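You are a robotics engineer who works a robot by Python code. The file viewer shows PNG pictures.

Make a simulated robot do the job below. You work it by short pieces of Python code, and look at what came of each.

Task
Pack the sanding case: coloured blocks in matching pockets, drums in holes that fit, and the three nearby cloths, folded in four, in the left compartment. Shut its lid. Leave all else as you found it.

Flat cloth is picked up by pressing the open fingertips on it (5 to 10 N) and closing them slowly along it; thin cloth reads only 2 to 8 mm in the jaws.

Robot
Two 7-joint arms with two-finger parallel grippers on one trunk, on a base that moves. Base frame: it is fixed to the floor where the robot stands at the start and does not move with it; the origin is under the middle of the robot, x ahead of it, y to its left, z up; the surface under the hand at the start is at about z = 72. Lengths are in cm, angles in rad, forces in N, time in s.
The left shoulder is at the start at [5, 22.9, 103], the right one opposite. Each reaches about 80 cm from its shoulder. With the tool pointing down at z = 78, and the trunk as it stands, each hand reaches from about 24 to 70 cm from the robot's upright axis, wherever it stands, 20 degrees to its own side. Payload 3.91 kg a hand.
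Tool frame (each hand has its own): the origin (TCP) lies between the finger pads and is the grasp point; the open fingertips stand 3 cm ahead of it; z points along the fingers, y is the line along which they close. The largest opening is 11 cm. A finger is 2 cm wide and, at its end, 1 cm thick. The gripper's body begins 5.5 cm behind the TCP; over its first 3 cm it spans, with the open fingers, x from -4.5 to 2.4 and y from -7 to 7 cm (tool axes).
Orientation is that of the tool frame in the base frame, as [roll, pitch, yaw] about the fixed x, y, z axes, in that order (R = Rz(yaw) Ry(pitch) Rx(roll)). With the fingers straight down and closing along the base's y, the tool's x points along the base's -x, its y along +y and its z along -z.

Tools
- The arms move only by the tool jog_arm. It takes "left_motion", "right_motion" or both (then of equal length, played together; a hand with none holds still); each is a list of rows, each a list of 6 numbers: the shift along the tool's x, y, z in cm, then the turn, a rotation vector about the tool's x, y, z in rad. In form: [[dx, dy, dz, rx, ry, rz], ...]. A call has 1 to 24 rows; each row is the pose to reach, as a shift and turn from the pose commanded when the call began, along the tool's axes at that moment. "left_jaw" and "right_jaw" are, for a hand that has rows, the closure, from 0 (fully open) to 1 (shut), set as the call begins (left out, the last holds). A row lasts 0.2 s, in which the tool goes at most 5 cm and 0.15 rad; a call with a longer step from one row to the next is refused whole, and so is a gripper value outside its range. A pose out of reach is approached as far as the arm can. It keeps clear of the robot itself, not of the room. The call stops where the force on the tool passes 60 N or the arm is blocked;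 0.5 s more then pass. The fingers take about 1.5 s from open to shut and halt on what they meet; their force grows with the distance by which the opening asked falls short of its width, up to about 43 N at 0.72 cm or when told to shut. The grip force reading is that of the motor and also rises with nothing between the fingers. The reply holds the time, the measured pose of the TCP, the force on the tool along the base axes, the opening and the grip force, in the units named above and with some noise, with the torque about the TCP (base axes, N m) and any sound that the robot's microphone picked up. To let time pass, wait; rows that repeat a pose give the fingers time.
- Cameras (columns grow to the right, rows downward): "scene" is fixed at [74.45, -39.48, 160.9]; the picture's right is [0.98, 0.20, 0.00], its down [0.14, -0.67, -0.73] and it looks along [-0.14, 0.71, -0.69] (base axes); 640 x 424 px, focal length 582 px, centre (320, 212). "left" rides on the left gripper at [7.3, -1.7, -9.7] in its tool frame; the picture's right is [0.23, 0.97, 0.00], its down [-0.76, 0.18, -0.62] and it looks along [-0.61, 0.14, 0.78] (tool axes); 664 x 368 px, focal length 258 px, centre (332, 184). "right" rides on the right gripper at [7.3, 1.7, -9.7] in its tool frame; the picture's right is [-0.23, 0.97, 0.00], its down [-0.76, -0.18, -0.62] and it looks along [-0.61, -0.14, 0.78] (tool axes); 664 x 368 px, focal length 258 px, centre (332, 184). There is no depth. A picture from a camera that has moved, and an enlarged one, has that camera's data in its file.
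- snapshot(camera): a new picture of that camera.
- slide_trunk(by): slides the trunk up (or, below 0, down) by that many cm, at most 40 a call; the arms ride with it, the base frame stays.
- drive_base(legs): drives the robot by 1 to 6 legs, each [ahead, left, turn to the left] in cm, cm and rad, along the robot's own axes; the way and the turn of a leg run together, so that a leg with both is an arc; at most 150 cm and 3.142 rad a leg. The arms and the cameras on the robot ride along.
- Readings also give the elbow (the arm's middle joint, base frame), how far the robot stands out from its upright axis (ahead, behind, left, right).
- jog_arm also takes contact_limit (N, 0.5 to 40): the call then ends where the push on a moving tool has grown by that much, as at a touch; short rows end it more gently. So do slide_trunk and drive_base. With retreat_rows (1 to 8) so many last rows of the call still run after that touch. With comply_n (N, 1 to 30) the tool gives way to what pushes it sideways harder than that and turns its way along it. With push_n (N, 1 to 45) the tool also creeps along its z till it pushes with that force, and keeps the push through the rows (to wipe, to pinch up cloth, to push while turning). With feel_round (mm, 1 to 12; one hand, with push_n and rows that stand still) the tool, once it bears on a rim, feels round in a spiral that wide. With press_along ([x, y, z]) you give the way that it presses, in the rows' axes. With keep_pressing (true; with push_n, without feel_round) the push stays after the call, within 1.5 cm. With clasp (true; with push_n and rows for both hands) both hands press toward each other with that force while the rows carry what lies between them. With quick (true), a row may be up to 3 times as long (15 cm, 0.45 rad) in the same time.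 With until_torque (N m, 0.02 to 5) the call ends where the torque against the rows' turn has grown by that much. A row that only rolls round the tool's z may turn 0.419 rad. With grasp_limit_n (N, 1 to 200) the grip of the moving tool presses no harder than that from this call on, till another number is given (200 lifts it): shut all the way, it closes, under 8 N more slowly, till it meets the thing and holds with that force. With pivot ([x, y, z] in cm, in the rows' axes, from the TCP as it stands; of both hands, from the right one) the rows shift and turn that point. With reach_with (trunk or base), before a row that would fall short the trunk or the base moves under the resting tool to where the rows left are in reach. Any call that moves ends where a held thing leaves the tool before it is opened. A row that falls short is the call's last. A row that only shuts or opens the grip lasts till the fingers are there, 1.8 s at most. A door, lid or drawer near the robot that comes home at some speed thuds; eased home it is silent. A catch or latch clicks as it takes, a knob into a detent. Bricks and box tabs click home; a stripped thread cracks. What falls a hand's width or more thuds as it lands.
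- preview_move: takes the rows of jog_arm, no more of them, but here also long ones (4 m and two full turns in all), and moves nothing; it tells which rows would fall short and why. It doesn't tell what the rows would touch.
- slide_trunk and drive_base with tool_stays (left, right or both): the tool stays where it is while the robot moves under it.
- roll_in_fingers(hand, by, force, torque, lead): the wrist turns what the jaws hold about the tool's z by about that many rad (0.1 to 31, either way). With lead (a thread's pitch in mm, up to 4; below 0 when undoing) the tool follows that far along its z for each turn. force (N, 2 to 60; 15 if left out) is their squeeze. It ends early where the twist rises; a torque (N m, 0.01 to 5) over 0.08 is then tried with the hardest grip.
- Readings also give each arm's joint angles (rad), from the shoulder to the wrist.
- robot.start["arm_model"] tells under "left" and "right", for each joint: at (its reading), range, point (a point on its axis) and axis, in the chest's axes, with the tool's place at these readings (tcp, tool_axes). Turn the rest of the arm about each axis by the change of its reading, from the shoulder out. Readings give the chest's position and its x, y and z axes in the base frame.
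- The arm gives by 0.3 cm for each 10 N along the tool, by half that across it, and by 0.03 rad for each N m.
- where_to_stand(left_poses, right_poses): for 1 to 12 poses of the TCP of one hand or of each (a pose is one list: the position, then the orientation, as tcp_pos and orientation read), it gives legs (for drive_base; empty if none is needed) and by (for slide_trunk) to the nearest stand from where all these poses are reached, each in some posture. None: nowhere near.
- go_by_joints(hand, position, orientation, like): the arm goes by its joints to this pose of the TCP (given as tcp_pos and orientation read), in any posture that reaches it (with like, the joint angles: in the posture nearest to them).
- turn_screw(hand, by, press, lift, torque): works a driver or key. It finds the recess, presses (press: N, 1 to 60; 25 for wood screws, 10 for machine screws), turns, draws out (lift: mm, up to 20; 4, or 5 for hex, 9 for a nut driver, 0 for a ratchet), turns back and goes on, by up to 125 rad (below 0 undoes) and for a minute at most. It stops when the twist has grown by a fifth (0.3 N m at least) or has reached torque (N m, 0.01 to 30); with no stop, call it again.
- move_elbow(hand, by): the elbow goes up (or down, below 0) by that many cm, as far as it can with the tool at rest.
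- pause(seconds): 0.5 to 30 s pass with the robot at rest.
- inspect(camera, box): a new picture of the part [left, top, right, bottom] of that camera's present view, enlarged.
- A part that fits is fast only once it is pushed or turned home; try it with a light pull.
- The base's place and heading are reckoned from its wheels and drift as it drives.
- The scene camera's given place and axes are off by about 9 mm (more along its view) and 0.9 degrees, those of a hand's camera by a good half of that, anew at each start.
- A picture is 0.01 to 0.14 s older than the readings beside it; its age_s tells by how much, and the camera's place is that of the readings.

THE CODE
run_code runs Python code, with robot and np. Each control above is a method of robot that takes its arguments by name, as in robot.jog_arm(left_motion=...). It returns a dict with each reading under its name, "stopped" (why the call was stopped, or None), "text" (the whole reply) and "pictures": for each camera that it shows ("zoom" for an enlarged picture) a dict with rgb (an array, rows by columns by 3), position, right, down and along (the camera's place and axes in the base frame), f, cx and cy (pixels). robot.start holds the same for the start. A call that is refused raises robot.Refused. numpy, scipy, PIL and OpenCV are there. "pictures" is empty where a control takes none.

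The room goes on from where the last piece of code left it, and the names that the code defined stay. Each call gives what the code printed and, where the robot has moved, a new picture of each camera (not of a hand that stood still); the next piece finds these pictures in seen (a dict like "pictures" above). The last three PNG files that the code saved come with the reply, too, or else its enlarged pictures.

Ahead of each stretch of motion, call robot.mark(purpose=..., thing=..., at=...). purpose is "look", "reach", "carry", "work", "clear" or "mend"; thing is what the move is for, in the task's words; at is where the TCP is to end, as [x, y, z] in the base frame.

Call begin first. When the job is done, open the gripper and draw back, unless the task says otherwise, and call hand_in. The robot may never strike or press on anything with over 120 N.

Request:
begin()

```text
The code runs in /workdir/runs/start0.
time_s: 0.0
left_tcp_pos: [38.56, 34.33, 106.48]
left_orientation: [-3.14, -0.003, -3.137]
left_wrist_force: [0.0, 0.0, 0.0]
left_torque: [0.0, 0.0, 0.0]
left_finger_gap: 11.0
left_grip_force: 0.0
left_joint angles: [-0.262, 2.213, 0.581, 1.758, 2.231, -1.67, 0.499]
left_elbow: [11.7, 47.1, 121.32]
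right_tcp_pos: [41.34, -5.53, 108.77]
right_orientation: [-3.135, 0.004, 3.141]
right_wrist_force: [0.0, 0.0, 0.0]
right_torque: [0.0, 0.0, 0.0]
right_finger_gap: 11.0
right_grip_force: 0.0
right_joint angles: [1.944, 0.325, -1.257, 1.504, -1.216, 2.011, -1.827]
right_elbow: [32.69, -30.98, 114.49]
trunk travel left (down, up): [-25.0, 25.3]
robot x, y, heading: [-0.17, 0.0, 0.001]
stands out: [46.0, 30.0, 54.0, 38.0]
chest position: [0.01, -0.0, 103.0]
chest axes: [[1.0, 0.0, 0.0], [0.0, 1.0, 0.0], [0.0, 0.0, 1.0]]
at 0 s; pictures: scene, right, left
```

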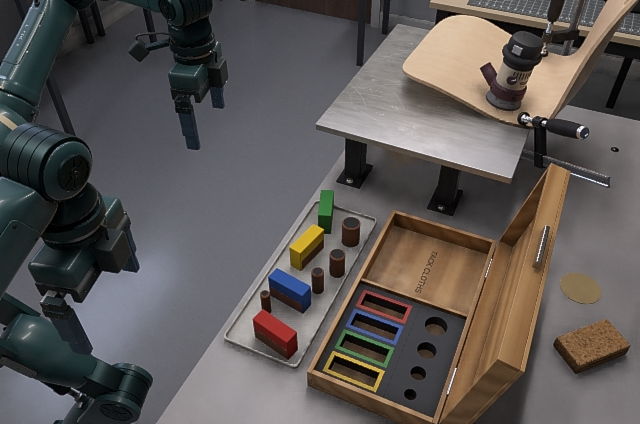

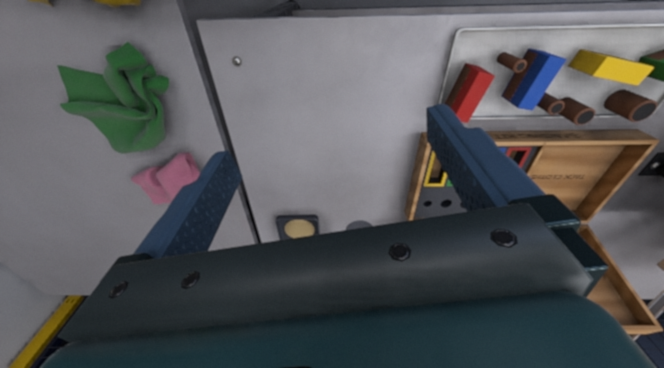

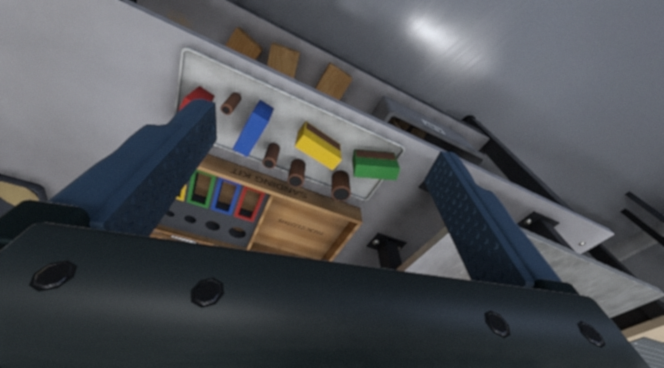

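```python
import numpy as np, cv2
from PIL import Image
print(robot.start.keys())
for k,v in robot.start['pictures'].items():
    print(k,{a:(b if a!='rgb' else b.shape) for a,b in v.items()})
print(robot.start['arm_model'])
def save(p,name,s=2):
    im=Image.fromarray(np.asarray(p['rgb']).astype(np.uint8))
    im=im.resize((int(im.width*s),int(im.height*s)),Image.LANCZOS); im.save(name)
S0=robot.start['pictures']
save(S0['scene'],'s.png',2.2);save(S0['right'],'r.png',2.2);save(S0['left'],'l.png',2.2)
```

```text
dict_keys(['stopped', 'text', 'time_s', 'left_tcp_pos', 'left_orientation', 'left_wrist_force', 'left_torque', 'left_finger_gap', 'left_grip_force', 'left_joint angles', 'left_elbow', 'right_tcp_pos', 'right_orientation', 'right_wrist_force', 'right_torque', 'right_finger_gap', 'right_grip_force', 'right_joint angles', 'right_elbow', 'trunk travel left (down, up)', 'robot x, y, heading', 'stands out', 'chest position', 'chest axes', 'pictures', 'arm_model'])
scene {'position': array([ 74.45, -39.48, 160.9 ]), 'right': array([0.9801, 0.1987, 0.    ]), 'down': array([ 0.1364, -0.6731, -0.7268]), 'along': array([-0.1444,  0.7124, -0.6868]), 'f': 582.5, 'cx': 320.0, 'cy': 212.0, 'age_s': 0.024, 'rgb': (424, 640, 3)}
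right {'position': array([ 34.  ,  -3.8 , 118.32]), 'right': array([ 0.227 ,  0.9739, -0.0063]), 'down': array([ 0.7603, -0.1731,  0.6261]), 'along': array([ 0.6087, -0.147 , -0.7797]), 'f': 258.4, 'cx': 332.0, 'cy': 184.0, 'age_s': 0.02, 'rgb': (368, 664, 3)}
left {'position': array([ 31.32,  32.54, 116.26]), 'right': array([-2.323e-01,  9.727e-01, -6.000e-04]), 'down': array([0.7632, 0.1826, 0.6198]), 'along': array([ 0.6029,  0.1436, -0.7848]), 'f': 258.4, 'cx': 332.0, 'cy': 184.0, 'age_s': 0.038, 'rgb': (368, 664, 3)}
{'left': {'at': [-0.2625, 2.21308, 0.58172, 1.75702, 2.23001, -1.67011, 0.49969], 'range': [[-1.15192, 2.96706], [-0.40143, 2.56563], [-2.56563, 2.56563], [0.03491, 2.51327], [-2.86234, 2.86234], [-2.00713, 2.00713], [-3.00197, 3.00197]], 'point': [[5.0, 16.46, 0.0], [5.0, 22.9, 0.0], [6.45, 30.35, 5.38], [11.66, 47.07, 18.35], [20.72, 43.99, 20.5], [38.6, 34.37, 22.49], [38.58, 34.36, 16.99]], 'axis': [[0.0, -1.0, 0.0], [0.9658, 0.0, -0.2594], [-0.1554, -0.8008, -0.5785], [0.357, 0.5005, -0.7887], [-0.8764, 0.4716, -0.0974], [-0.4742, -0.8804, 0.0033], [0.0031, 0.002, 1.0]], 'slides': [False, False, False, False, False, False, False], 'tcp': [38.54, 34.33, 3.49], 'tool_axes': [[-1.0, -0.0056, 0.0031], [-0.0056, 1.0, -0.002], [-0.0031, -0.002, -1.0]]}, 'right': {'at': [1.94482, 0.32463, -1.25716, 1.50465, -1.21684, 2.01062, -1.82719], 'range': [[-1.15192, 2.96706], [-0.40143, 2.56563], [-2.56563, 2.56563], [0.03491, 2.51327], [-2.86234, 2.86234], [-2.00713, 2.00713], [-3.00197, 3.00197]], 'point': [[5.0, -16.46, 0.0], [5.0, -22.9, 0.0], [13.2, -25.87, 3.22], [32.69, -30.98, 11.53], [36.61, -23.3, 16.2], [41.25, -5.38, 24.77], [41.27, -5.42, 19.27]], 'axis': [[0.0, -1.0, 0.0], [0.3654, 0.0, -0.9308], [0.8822, -0.3189, 0.3463], [-0.4392, -0.2924, 0.8495],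 [0.2276, 0.8785, 0.42], [-0.9674, 0.253, -0.0051], [0.0034, -0.0074, -1.0]], 'slides': [False, False, False, False, False, False, False], 'tcp': [41.32, -5.52, 5.77], 'tool_axes': [[-1.0, -0.0006, -0.0033], [-0.0006, 1.0, -0.0074], [0.0034, -0.0074, -1.0]]}}
at 0 s; pictures: s.png, r.png, l.png
```

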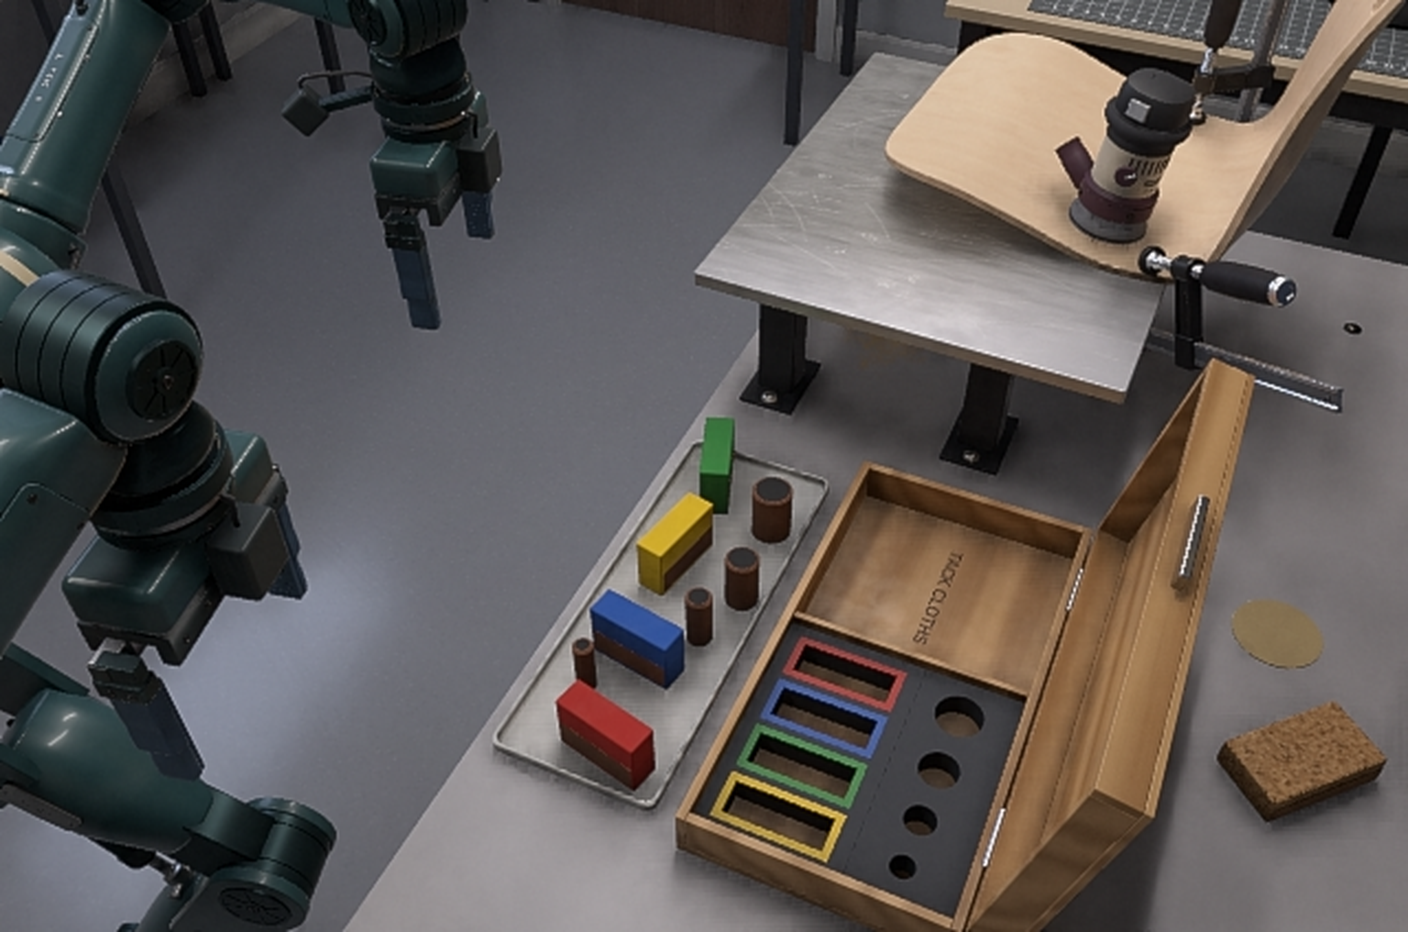

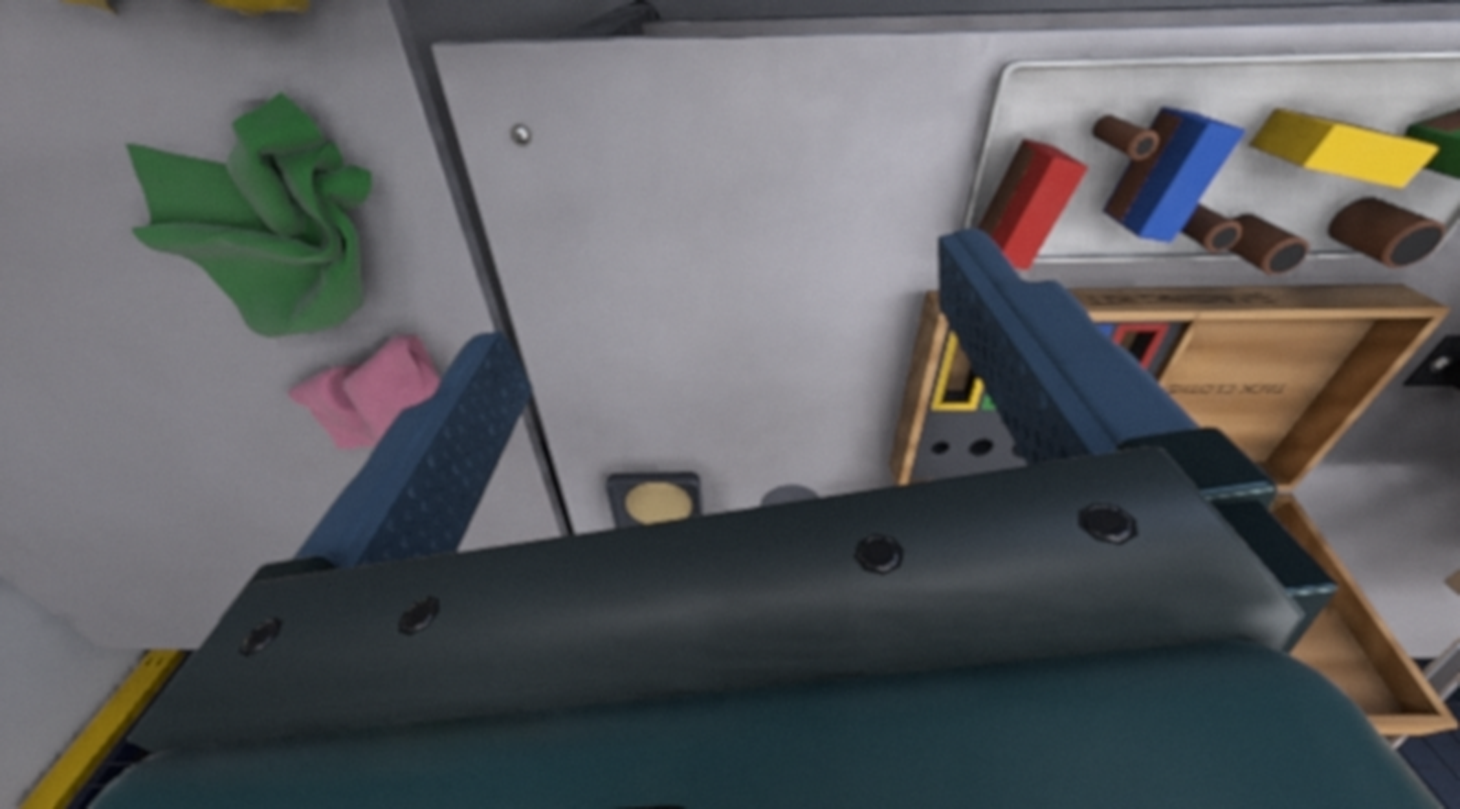

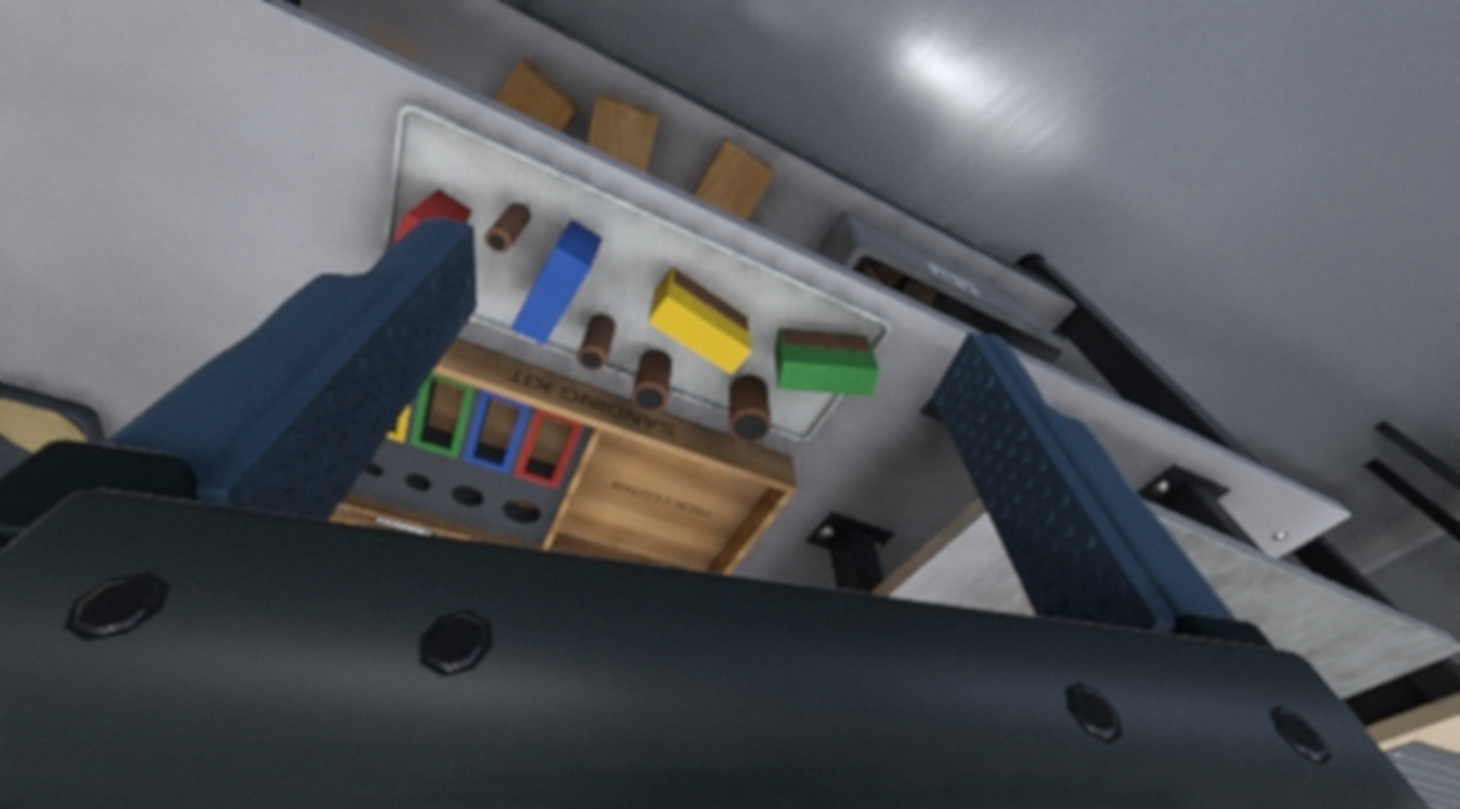

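```python
r=robot.inspect(camera='right',box=[0,0,260,220]); print(r['text']); 
z=r['pictures']['zoom']; print({a:(b if a!='rgb' else b.shape) for a,b in z.items()})
Image.fromarray(z['rgb']).save('a.png')
r=robot.inspect(camera='right',box=[0,0,200,70]); Image.fromarray(r['pictures']['zoom']['rgb']).save('b.png')
r=robot.inspect(camera='scene',box=[210,170,470,424]); Image.fromarray(r['pictures']['zoom']['rgb']).save('c.png')
```

```text
1.67 times; it has an f, cx and cy of its own
{'position': array([ 34.  ,  -3.8 , 118.32]), 'right': array([ 0.227 ,  0.9739, -0.0063]), 'down': array([ 0.7603, -0.1731,  0.6261]), 'along': array([ 0.6087, -0.147 , -0.7797]), 'f': 432.3, 'cx': 555.3, 'cy': 307.8, 'age_s': 0.02, 'rgb': (368, 664, 3)}
at 0 s; pictures: a.png, b.png, c.png
```

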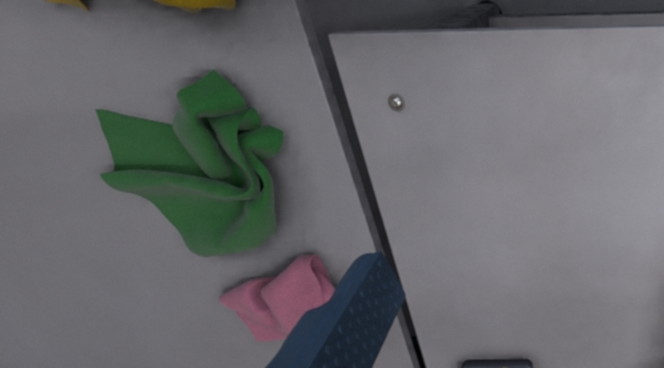

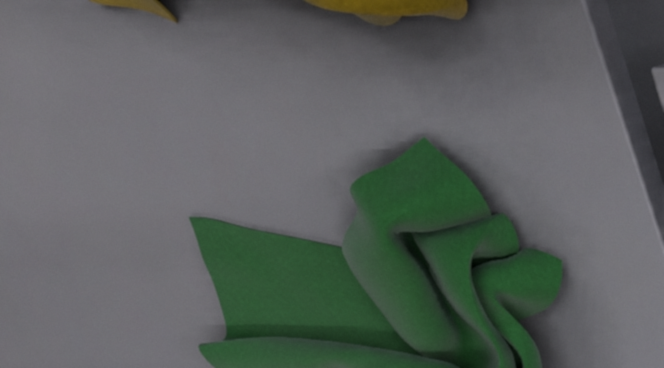

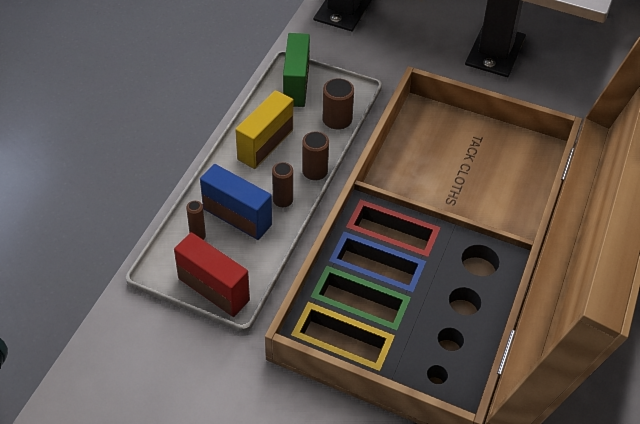

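```python
from scipy.spatial.transform import Rotation as Rot
def ray(p,u,v):
    d=p['along']+p['right']*(u-p['cx'])/p['f']+p['down']*(v-p['cy'])/p['f']
    return np.array(p['position'],float),d/np.linalg.norm(d)
def bp(p,u,v,z):
    o,d=ray(p,u,v); return o+d*(z-o[2])/d[2]
def proj(p,X):
    X=np.asarray(X,float); D=X-p['position']
    w=D@p['along']; return np.stack([p['cx']+p['f']*(D@p['right'])/w,p['cy']+p['f']*(D@p['down'])/w],-1)
def tri(obs):
    A=np.zeros((3,3));b=np.zeros(3);R=[]
    for p,u,v in obs:
        o,d=ray(p,u,v);M=np.eye(3)-np.outer(d,d);A+=M;b+=M@o;R.append((o,M))
    X=np.linalg.solve(A,b);return X,[float(np.linalg.norm(M@(X-o))) for o,M in R]
def top(p,z,xr,yr,s=10,name=None,grid=5):
    # picture: up = +x, left = +y
    H=int((xr[1]-xr[0])*s);W=int((yr[1]-yr[0])*s)
    xs=xr[1]-(np.arange(H)+.5)/s; ys=yr[1]-(np.arange(W)+.5)/s
    X=np.stack([np.repeat(xs[:,None],W,1),np.repeat(ys[None,:],H,0),np.full((H,W),z)],-1)
    uv=proj(p,X).astype(np.float32)-0.5
    w=(X-p['position'])@p['along']; uv[w<=0]=-100
    im=cv2.remap(np.asarray(p['rgb']).astype(np.uint8),uv[...,0],uv[...,1],cv2.INTER_CUBIC)
    if grid:
        ov=im.copy()
        for x in np.arange(np.ceil(xr[0]/grid)*grid,xr[1],grid):
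            r_=int((xr[1]-x)*s);cv2.line(ov,(0,r_),(W,r_),(0,255,255),1)
        for y in np.arange(np.ceil(yr[0]/grid)*grid,yr[1],grid):
            c=int((yr[1]-y)*s);cv2.line(ov,(c,0),(c,H),(0,255,255),1)
        im=cv2.addWeighted(ov,.25,im,.75,0)
        for x in np.arange(np.ceil(xr[0]/grid)*grid,xr[1],grid):
            cv2.putText(im,'%g'%x,(2,int((xr[1]-x)*s)-2),cv2.FONT_HERSHEY_SIMPLEX,.4,(255,255,0),1)
        for y in np.arange(np.ceil(yr[0]/grid)*grid,yr[1],grid):
            cv2.putText(im,'%g'%y,(int((yr[1]-y)*s)+2,12),cv2.FONT_HERSHEY_SIMPLEX,.4,(255,255,0),1)
    if name: Image.fromarray(im).save(name)
    return im
top(S0['scene'],72,(20,110),(-20,80),10,'a.png',10)
top(S0['right'],72,(10,120),(-120,60),7,'b.png',10)
top(S0['left'],72,(10,100),(-40,100),8,'c.png',10)
```

```text
at 0 s; pictures: a.png, b.png, c.png
```

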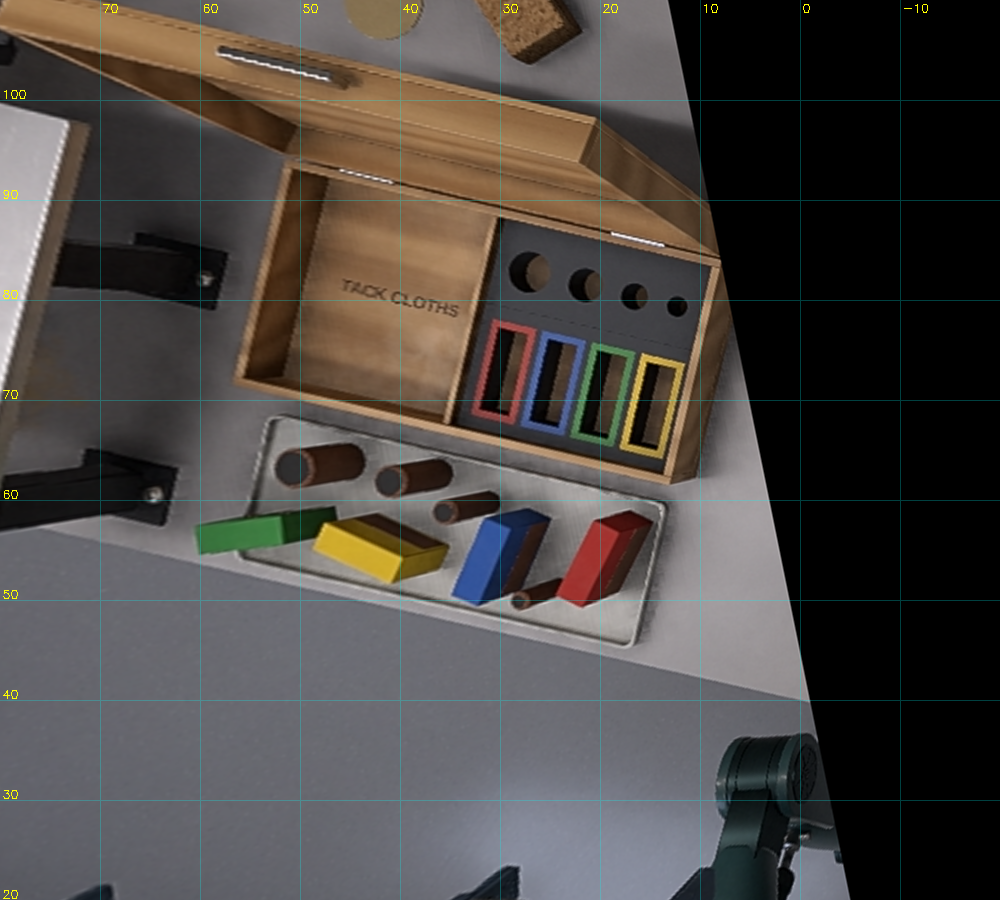

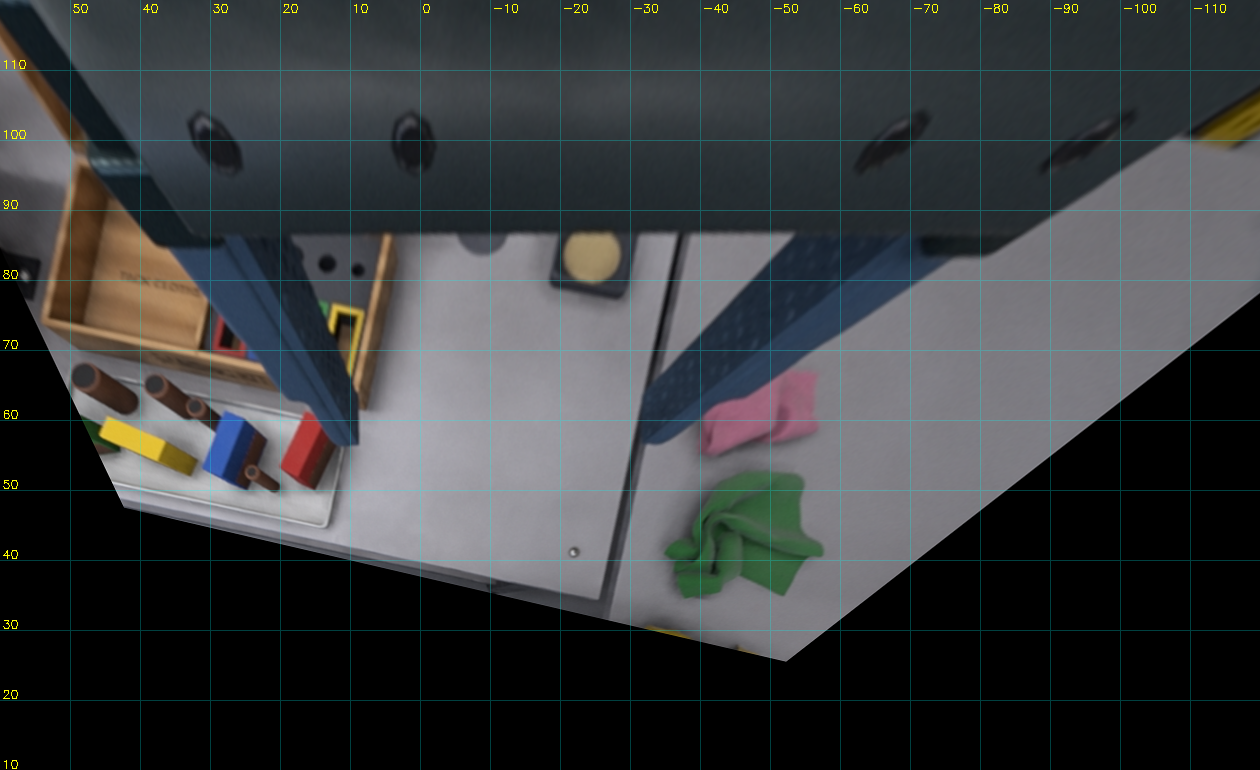

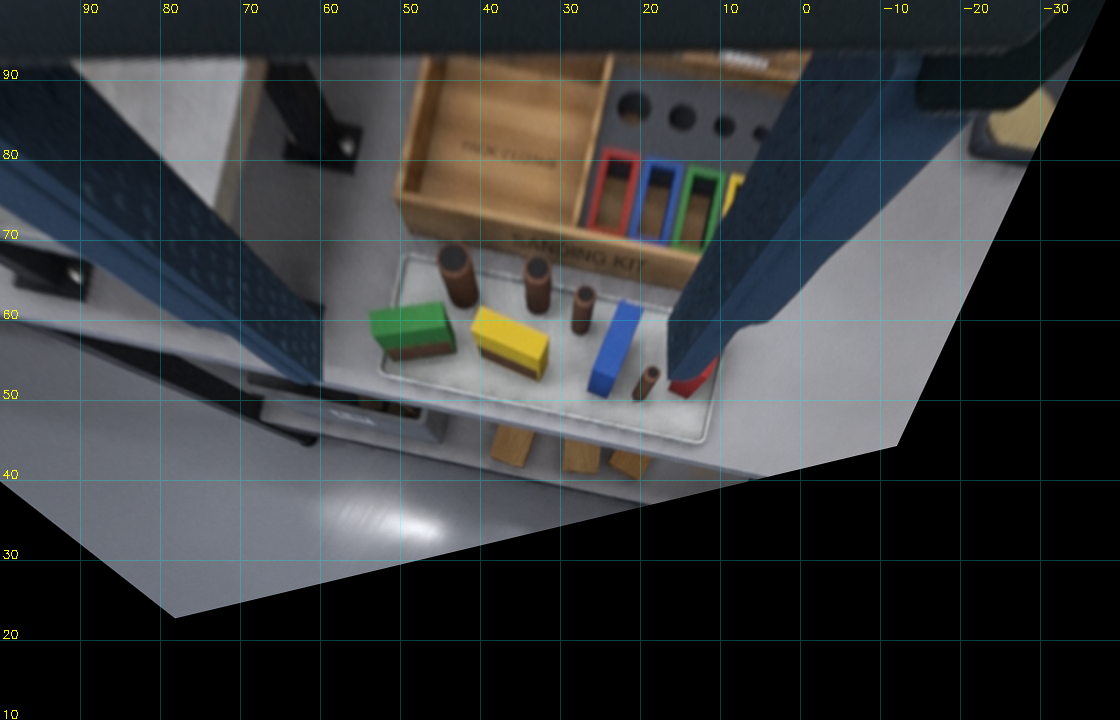

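```python
import time
SZ={'scene':(640,424),'left':(664,368),'right':(664,368)}
def hires(cam,k=3,box=None):
    W,H=SZ[cam]
    if box is None: box=[0,0,W,H]
    tw,th=W/k,H/k
    nx=int(np.ceil((box[2]-box[0])/tw-1e-6));ny=int(np.ceil((box[3]-box[1])/th-1e-6))
    base=None;out=None
    for j in range(ny):
        for i in range(nx):
            l=min(box[0]+i*tw,W-tw);t=min(box[1]+j*th,H-th)
            z=robot.inspect(camera=cam,box=[l,t,l+tw,t+th])['pictures']['zoom']
            if base is None:
                f0={'scene':582.5}.get(cam,258.4)
                base=dict(z); base['f']=f0*k; base['cx']=(W/2-box[0])*k; base['cy']=(H/2-box[1])*k
                out=np.zeros((int((box[3]-box[1])*k),int((box[2]-box[0])*k),3),np.uint8)
            s=base['f']/z['f']
            M=np.array([[s,0,base['cx']-s*z['cx']+0.5*s-0.5],[0,s,base['cy']-s*z['cy']+0.5*s-0.5]])
            w=cv2.warpAffine(z['rgb'].astype(np.uint8),M,(out.shape[1],out.shape[0]),flags=cv2.INTER_CUBIC,borderMode=cv2.BORDER_REPLICATE)
            m=cv2.warpAffine(np.ones(z['rgb'].shape[:2],np.uint8),M,(out.shape[1],out.shape[0]),flags=cv2.INTER_NEAREST)>0
            out[m]=w[m]
    base['rgb']=out; base['cam']=cam
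    return base
t=time.time()
HS0=hires('scene',4,[200,106,640,424]); print(time.time()-t)
HL0=hires('left',4,[166,30,498,306]); HR0=hires('right',4,[332,0,664,276]); print(time.time()-t)
Image.fromarray(HS0['rgb']).save('a.png');Image.fromarray(HL0['rgb']).save('b.png');Image.fromarray(HR0['rgb']).save('c.png')
for h in (HS0,HL0,HR0): print({a:(b if a!='rgb' else b.shape) for a,b in h.items()})
```

```text
8.142195701599121
17.233466386795044
{'position': array([ 74.45, -39.48, 160.9 ]), 'right': array([0.9801, 0.1987, 0.    ]), 'down': array([ 0.1364, -0.6731, -0.7268]), 'along': array([-0.1444,  0.7124, -0.6868]), 'f': 2330.0, 'cx': 480.0, 'cy': 424.0, 'age_s': 0.024, 'rgb': (1272, 1760, 3), 'cam': 'scene'}
{'position': array([ 31.32,  32.54, 116.26]), 'right': array([-2.323e-01,  9.727e-01, -6.000e-04]), 'down': array([0.7632, 0.1826, 0.6198]), 'along': array([ 0.6029,  0.1436, -0.7848]), 'f': 1033.6, 'cx': 664.0, 'cy': 616.0, 'age_s': 0.038, 'rgb': (1104, 1328, 3), 'cam': 'left'}
{'position': array([ 34.  ,  -3.8 , 118.32]), 'right': array([ 0.227 ,  0.9739, -0.0063]), 'down': array([ 0.7603, -0.1731,  0.6261]), 'along': array([ 0.6087, -0.147 , -0.7797]), 'f': 1033.6, 'cx': 0.0, 'cy': 736.0, 'age_s': 0.02, 'rgb': (1104, 1328, 3), 'cam': 'right'}
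at 0 s; pictures: a.png, b.png, c.png
```

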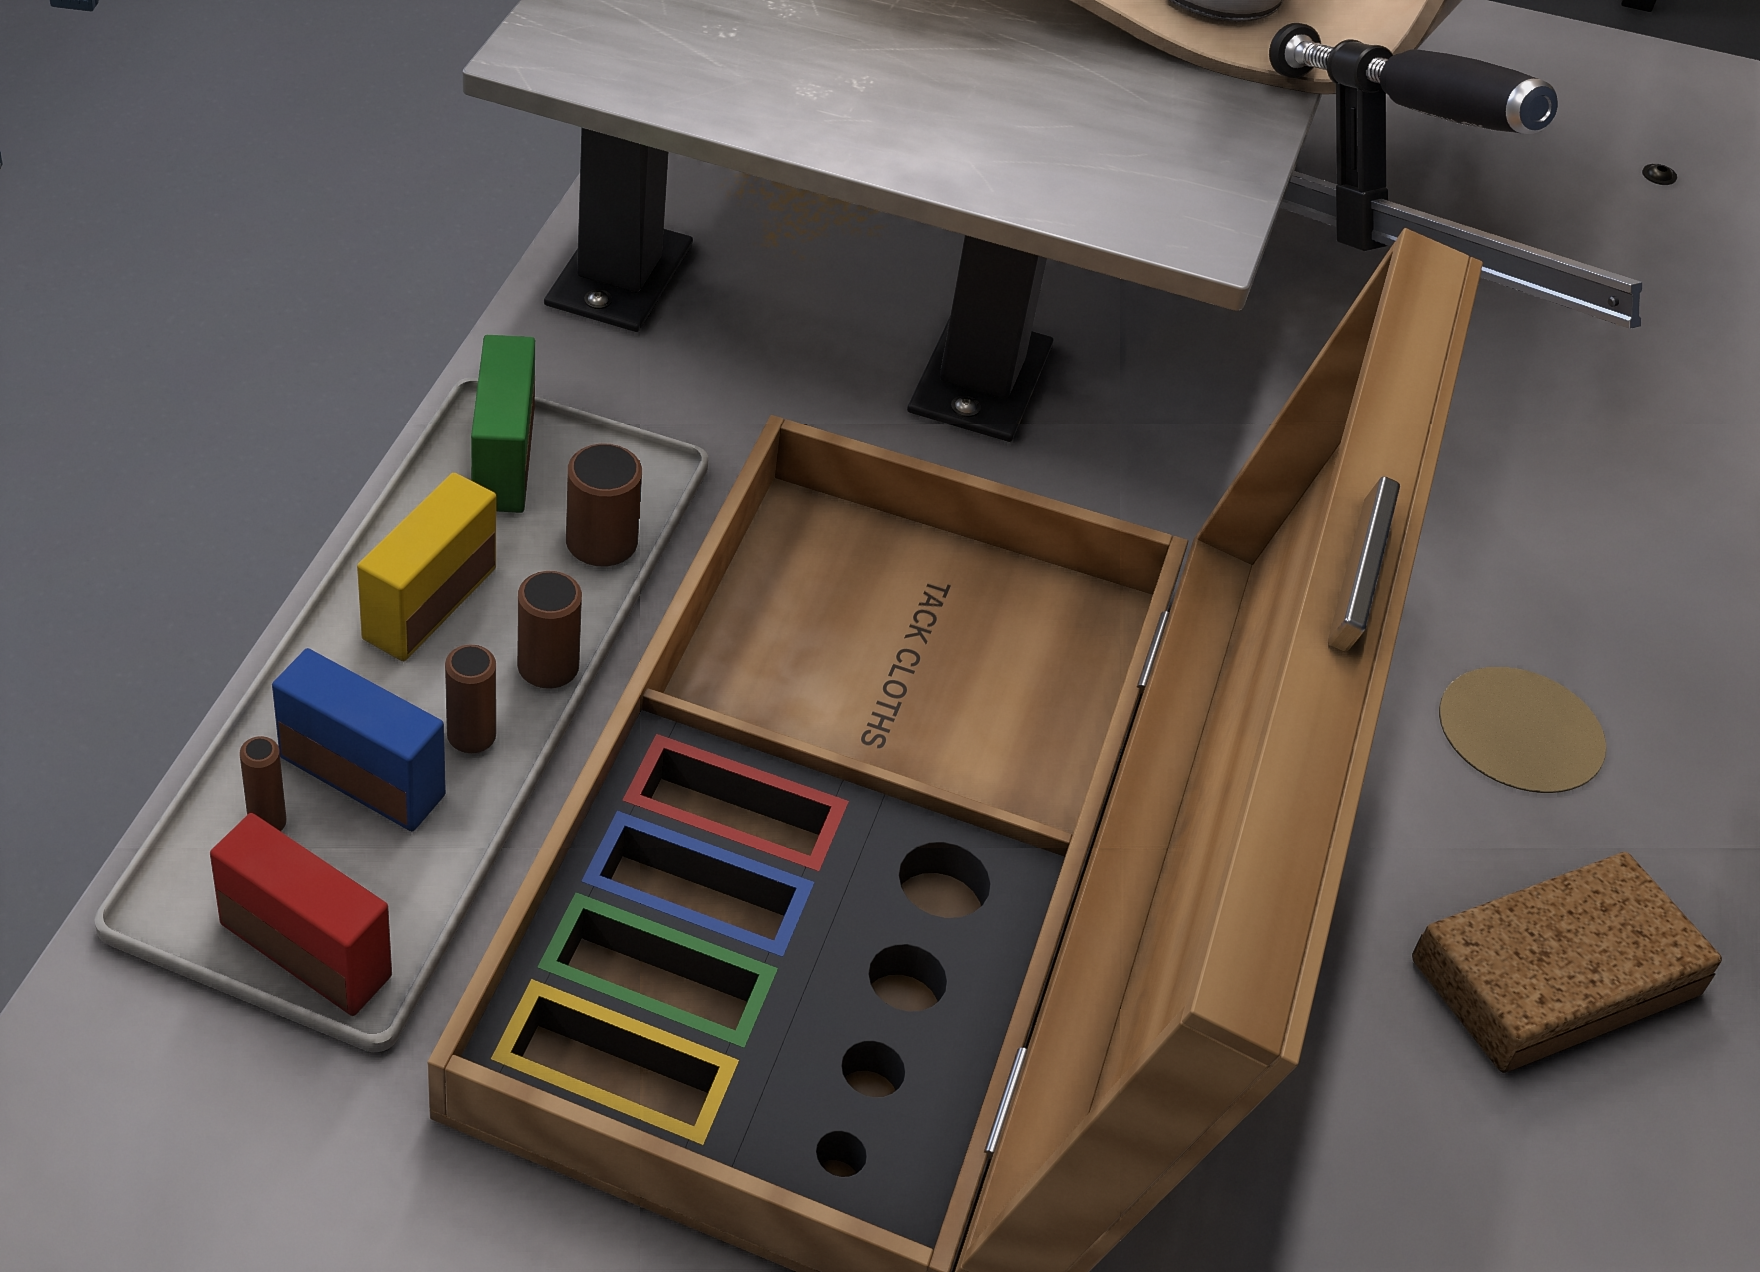

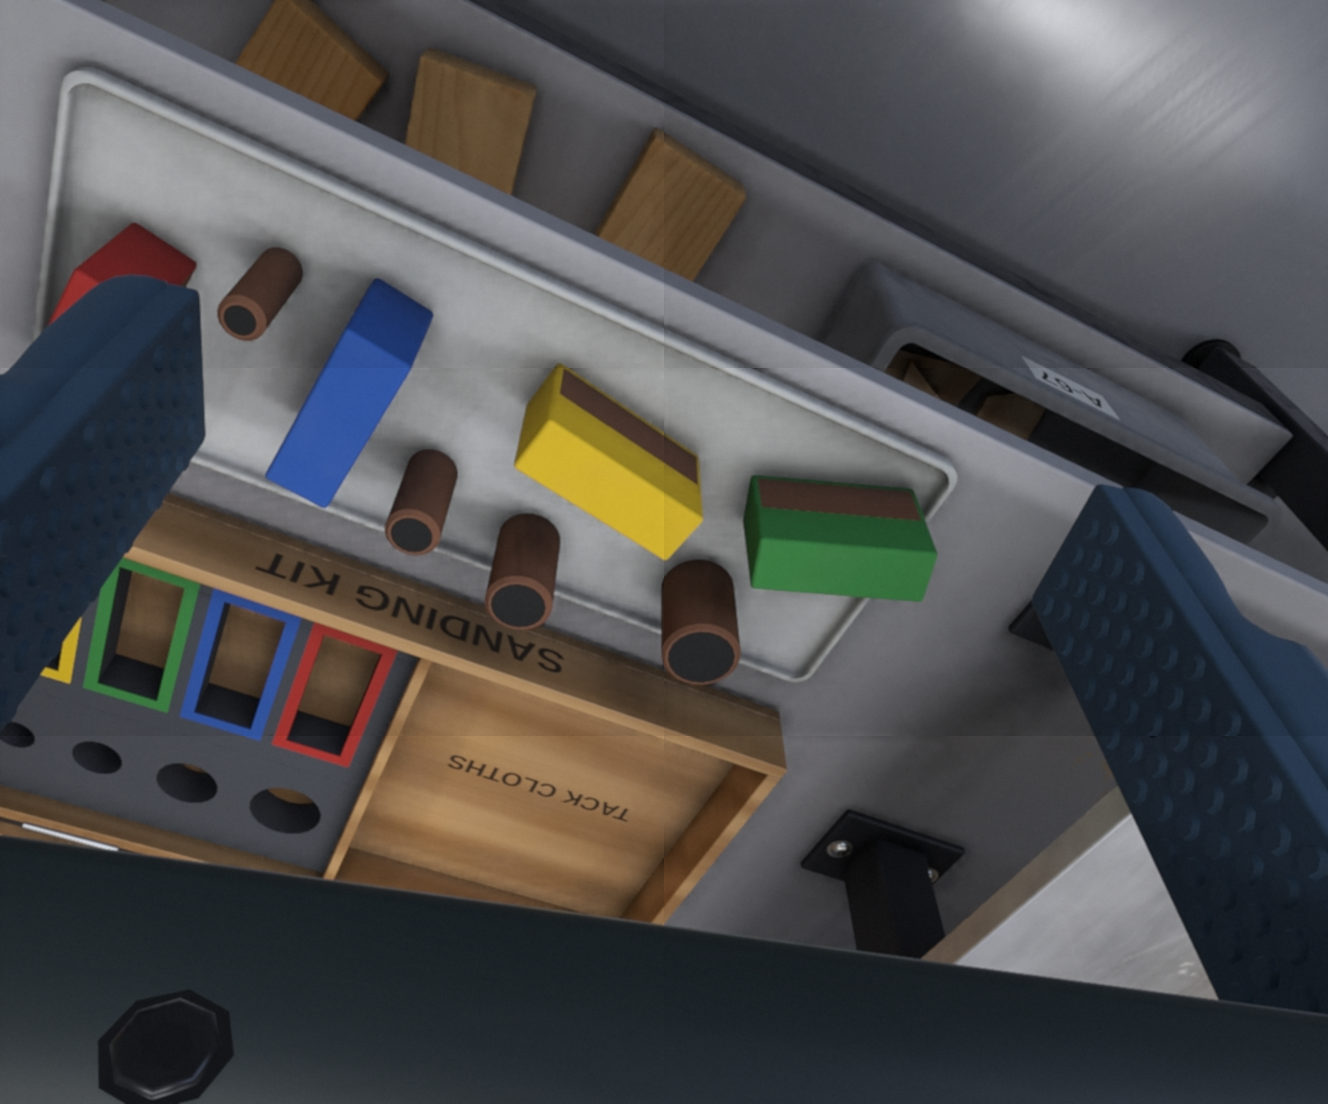

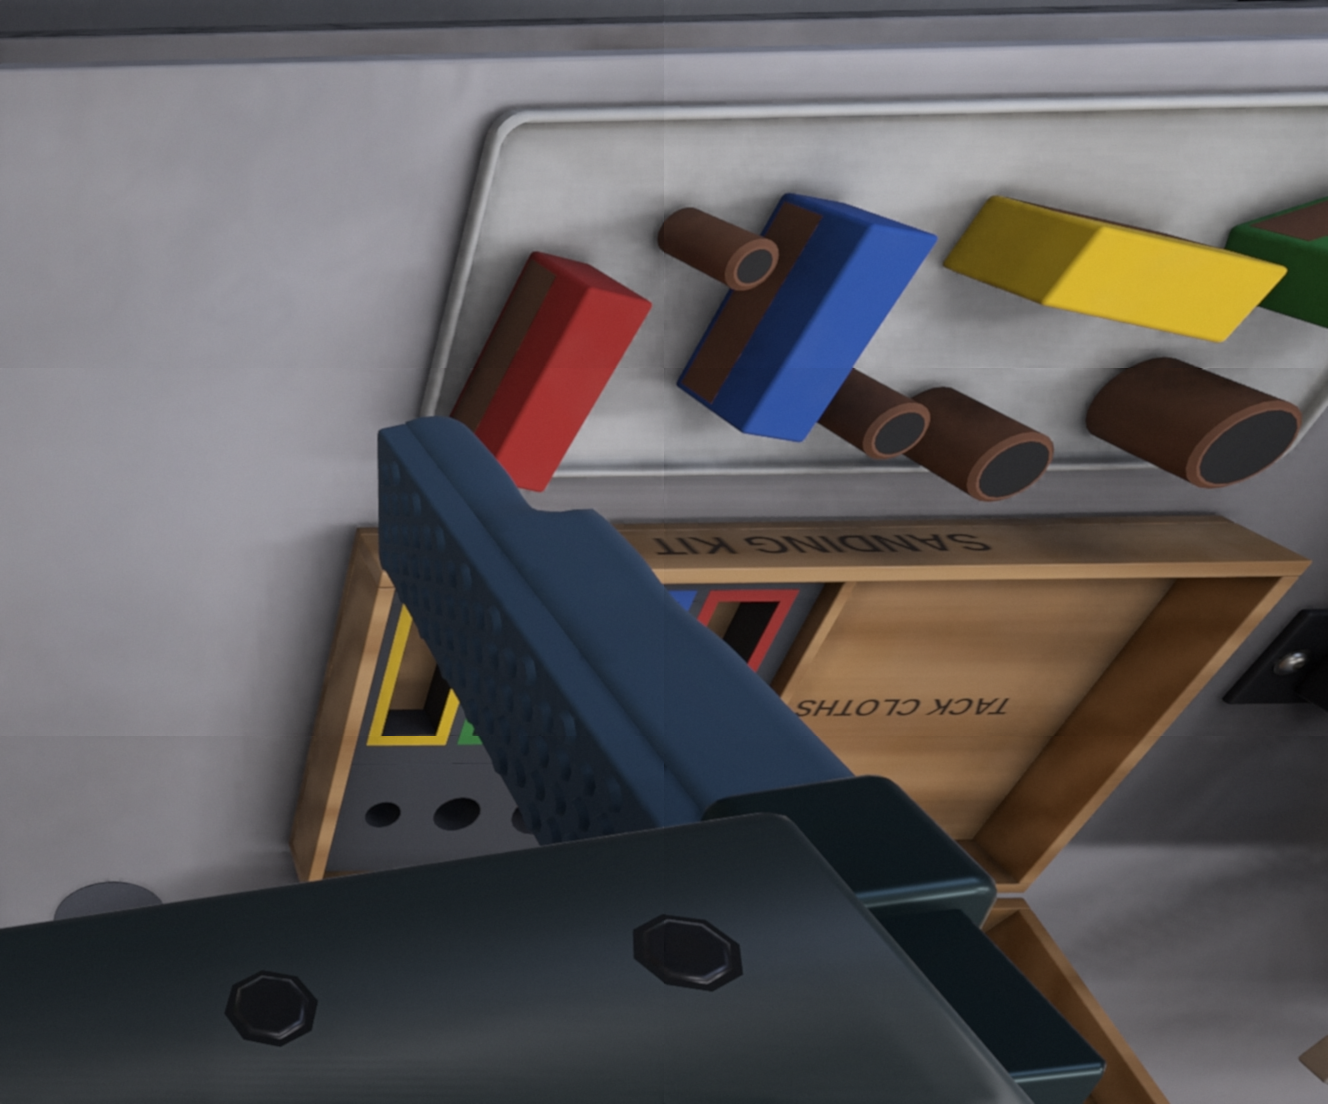

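```python
from scipy.optimize import least_squares
np.set_printoptions(precision=2,suppress=True,linewidth=150)
oS=dict(d1=(259.5,749),d2=(470,661.5),d3=(549.5,592),d4=(604,467),h4=(944,880),h3=(907.5,978),h2=(873,1069),h1=(841,1154),
 rFL=(660,733),rBL=(848.5,801),rBR=(820,871),rFR=(623,799),bFL=(620,813),bBL=(813,882),bBR=(784,955),bFR=(583,880),
 gFL=(578,894),gBL=(777,968),gBR=(745,1047),gFR=(538,966),yFL=(533,979),yBL=(739,1060),yBR=(705,1144),yFR=(491,1058),
 cFL=(771,416),bolt=(965,406),YFL=(455,473),YBL=(496,492),YBR=(401,589),YFR=(358,567),BFL=(307,648),BBL=(444,721),BBR=(413,760),BFR=(273,685),
 GFL=(484,335),GBL=(535,337),GBR=(525,440),GFR=(472,437),RFL=(251,813),RBL=(388,905),RBR=(347,949),RFR=(210,853))
oL=dict(d1=(240,318),d2=(411,534),d3=(519,604),d4=(700,656),h4=(285,810),h3=(186.5,782.5),h2=(97,757.5),rBL=(349,767),rBR=(272,744),bBL=(260,740),bBR=(180,716),gBL=(167,712),gBR=(83,688),yBL=(71,683),
 cFL=(787,771),bolt=(839,849),BBR=(267,476),BBL=(327,507),YBR=(515,466),YBL=(668,560),YFL=(703,519),YFR=(551,419),GBR=(752,587),GBL=(921,601),GFL=(937,552),GFR=(758,537))
oR=dict(d1=(754,265),d2=(899,431),d3=(1013,468),d4=(1247,446),h1=(383,814),h2=(456.5,813.5),yBR=(367,745),yBL=(446,744),gBR=(457,744),rFL=(799,590),cFL=(1310,561),bolt=(1292,662),
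 BBR=(747,433),BBL=(802,442),BFL=(937,236),BFR=(868,220),YBR=(1043,304),YBL=(1223,342),YFL=(1287,269),YFR=(1104,225),RFR=(588,285),RFL=(652,303),RBL=(542,491))
def corr(p,c):
    # c: shift (cam axes) and rotation (cam axes)
    R=np.stack([p['right'],p['down'],p['along']],1)
    u,_,vt=np.linalg.svd(R);R=u@vt
    q=dict(p);q['position']=p['position']+R@c[:3];R2=R@Rot.from_rotvec(c[3:6]).as_matrix()
    q['right'],q['down'],q['along']=R2.T
    return q
views=[(HS0,oS),(HL0,oL),(HR0,oR)]
names=[n for n in oS if (n in oL or n in oR)]
X0=np.array([tri([(p,*o[n]) for p,o in views if n in o])[0] for n in names])
flat=[i for i,n in enumerate(names) if n[0] in 'hrbgy' and n!='bolt']
blk=[i for i,n in enumerate(names) if n[0] in 'RBGY']
drm=[i for i,n in enumerate(names) if n[0]=='d']
def res(v):
    C=v[:18].reshape(3,6);X=v[18:].reshape(-1,3);r=[]
    for (p,o),c in zip(views,C):
        q=corr(p,c)
        for n,x in zip(names,X):
            if n in o: r+=list((proj(q,x)-o[n])/1.2)
    r+=list(C[0,:3]/.7)+list(C[0,3:]/.011)
    for c in C[1:]: r+=list(c[:3]/.4)+list(c[3:]/.007)
    for g in (flat,blk,drm): r+=list((X[g,2]-X[g,2].mean())/.05)
    return np.array(r)
s=least_squares(res,np.r_[np.zeros(18),X0.ravel()],loss='soft_l1')
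C0=s.x[:18].reshape(3,6);print(C0[:,:3],np.degrees(C0[:,3:]),np.sqrt(np.mean(s.fun**2)))
P=dict(zip(names,s.x[18:].reshape(-1,3)))
for n in names: print(n,P[n])
```

```text
[[-0.63  0.02 -0.67]
 [-0.23 -0.23  1.18]
 [ 0.51  0.15 -0.43]] [[-0.79 -0.81 -0.58]
 [ 0.1   0.37  0.08]
 [ 0.06 -0.19  0.01]] 0.5521879072763357
d1 [50.14 20.91 78.23]
d2 [58.25 27.9  78.24]
d3 [61.01 32.93 78.21]
d4 [62.05 41.7  78.25]
h4 [80.79 22.27 75.69]
h3 [79.66 16.93 75.7 ]
h2 [78.67 12.31 75.71]
h1 [77.79  8.25 75.71]
rFL [67.3  27.6  75.71]
rBL [76.27 25.63 75.72]
rBR [75.44 21.54 75.72]
bBL [75.22 20.91 75.73]
bBR [74.41 16.88 75.73]
gBL [74.22 16.21 75.73]
gBR [73.41 12.14 75.74]
yBL [73.25 11.55 75.72]
yBR [72.43  7.48 75.72]
cFL [69.73 48.52 77.01]
bolt [79.77 55.64 73.08]
YFL [54.75 39.89 78.1 ]
YBL [57.17 38.91 78.12]
YBR [54.06 31.71 78.11]
YFR [51.58 32.8  78.1 ]
BFL [50.62 27.15 78.11]
BBL [57.87 24.31 78.11]
BBR [56.94 21.91 78.12]
BFR [49.55 24.65 78.09]
GFL [54.02 50.24 78.12]
GBL [56.71 50.62 78.12]
GBR [57.74 42.93 78.1 ]
GFR [55.08 42.44 78.12]
RFL [50.75 17.54 78.12]
RBL [57.77 14.21 78.12]
RFR [49.57 15.16 78.09]
at 0 s; pictures: none, as the robot has not moved
```

```python
HSc=corr(HS0,C0[0])
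h=hires('scene',3,[0,0,426,424]);HSrob=h;Image.fromarray(h['rgb']).save('a.png')
ang=np.arctan2(*(P['rBL']-P['rFL'])[[1,0]]);a2=np.arctan2(*(P['rBL']-P['yBR'])[[1,0]])-np.pi/2
print(np.degrees(ang),np.degrees(a2))
TH=a2;U=np.array([np.cos(TH),np.sin(TH),0]);V=np.array([-np.sin(TH),np.cos(TH),0])
def uv(X): X=np.asarray(X);return np.stack([X@U,X@V,X[...,2]],-1)
def xy(u,v,z): return U*u+V*v+np.array([0,0,z])
for n in names: print(n,uv(P[n]))
def ori(yaw): return [np.pi,0,np.pi+yaw]
poses=[list(P[n][:2])+[80]+ori(TH) for n in ['h1','h4','d1','d4']]
print(robot.where_to_stand(left_poses=poses)['text'])
print(robot.where_to_stand(right_poses=poses)['text'])
```

```text
-12.401704771649298 -11.96784224350923
d1 [44.71 30.85 78.23]
d2 [51.19 39.37 78.24]
d3 [52.85 44.86 78.21]
d4 [52.06 53.66 78.25]
h4 [74.42 38.54 75.69]
h3 [74.42 33.08 75.7 ]
h2 [74.4  28.36 75.71]
h1 [74.38 24.2  75.71]
rFL [60.11 40.96 75.71]
rBL [69.3  40.89 75.72]
rBR [69.33 36.71 75.72]
bBL [69.25 36.05 75.73]
bBR [69.3  31.94 75.73]
gBL [69.25 31.25 75.73]
gBR [69.29 27.1  75.74]
yBL [69.27 26.49 75.72]
yBR [69.3  22.34 75.72]
cFL [58.15 61.92 77.01]
bolt [66.5  70.98 73.08]
YFL [45.29 50.38 78.1 ]
YBL [47.86 49.92 78.12]
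YBR [46.31 42.23 78.11]
YFR [43.66 42.79 78.1 ]
BFL [43.89 37.06 78.11]
BBL [51.57 35.78 78.11]
BBR [51.16 33.24 78.12]
BFR [43.36 34.39 78.09]
GFL [42.43 60.35 78.12]
GBL [44.98 61.27 78.12]
GBR [47.58 53.97 78.1 ]
GFR [45.09 52.94 78.12]
RFL [46.01 27.68 78.12]
RBL [53.56 25.88 78.12]
RFR [45.35 25.11 78.09]
legs: [[7.5, 7.5, 0.0], [0.0, 0.0, -1.047]]
by: 10.0
legs: [[15.0, 22.5, 0.0], [0.0, 0.0, 0.524]]
by: 0.0
at 0 s; pictures: scene, a.png
```

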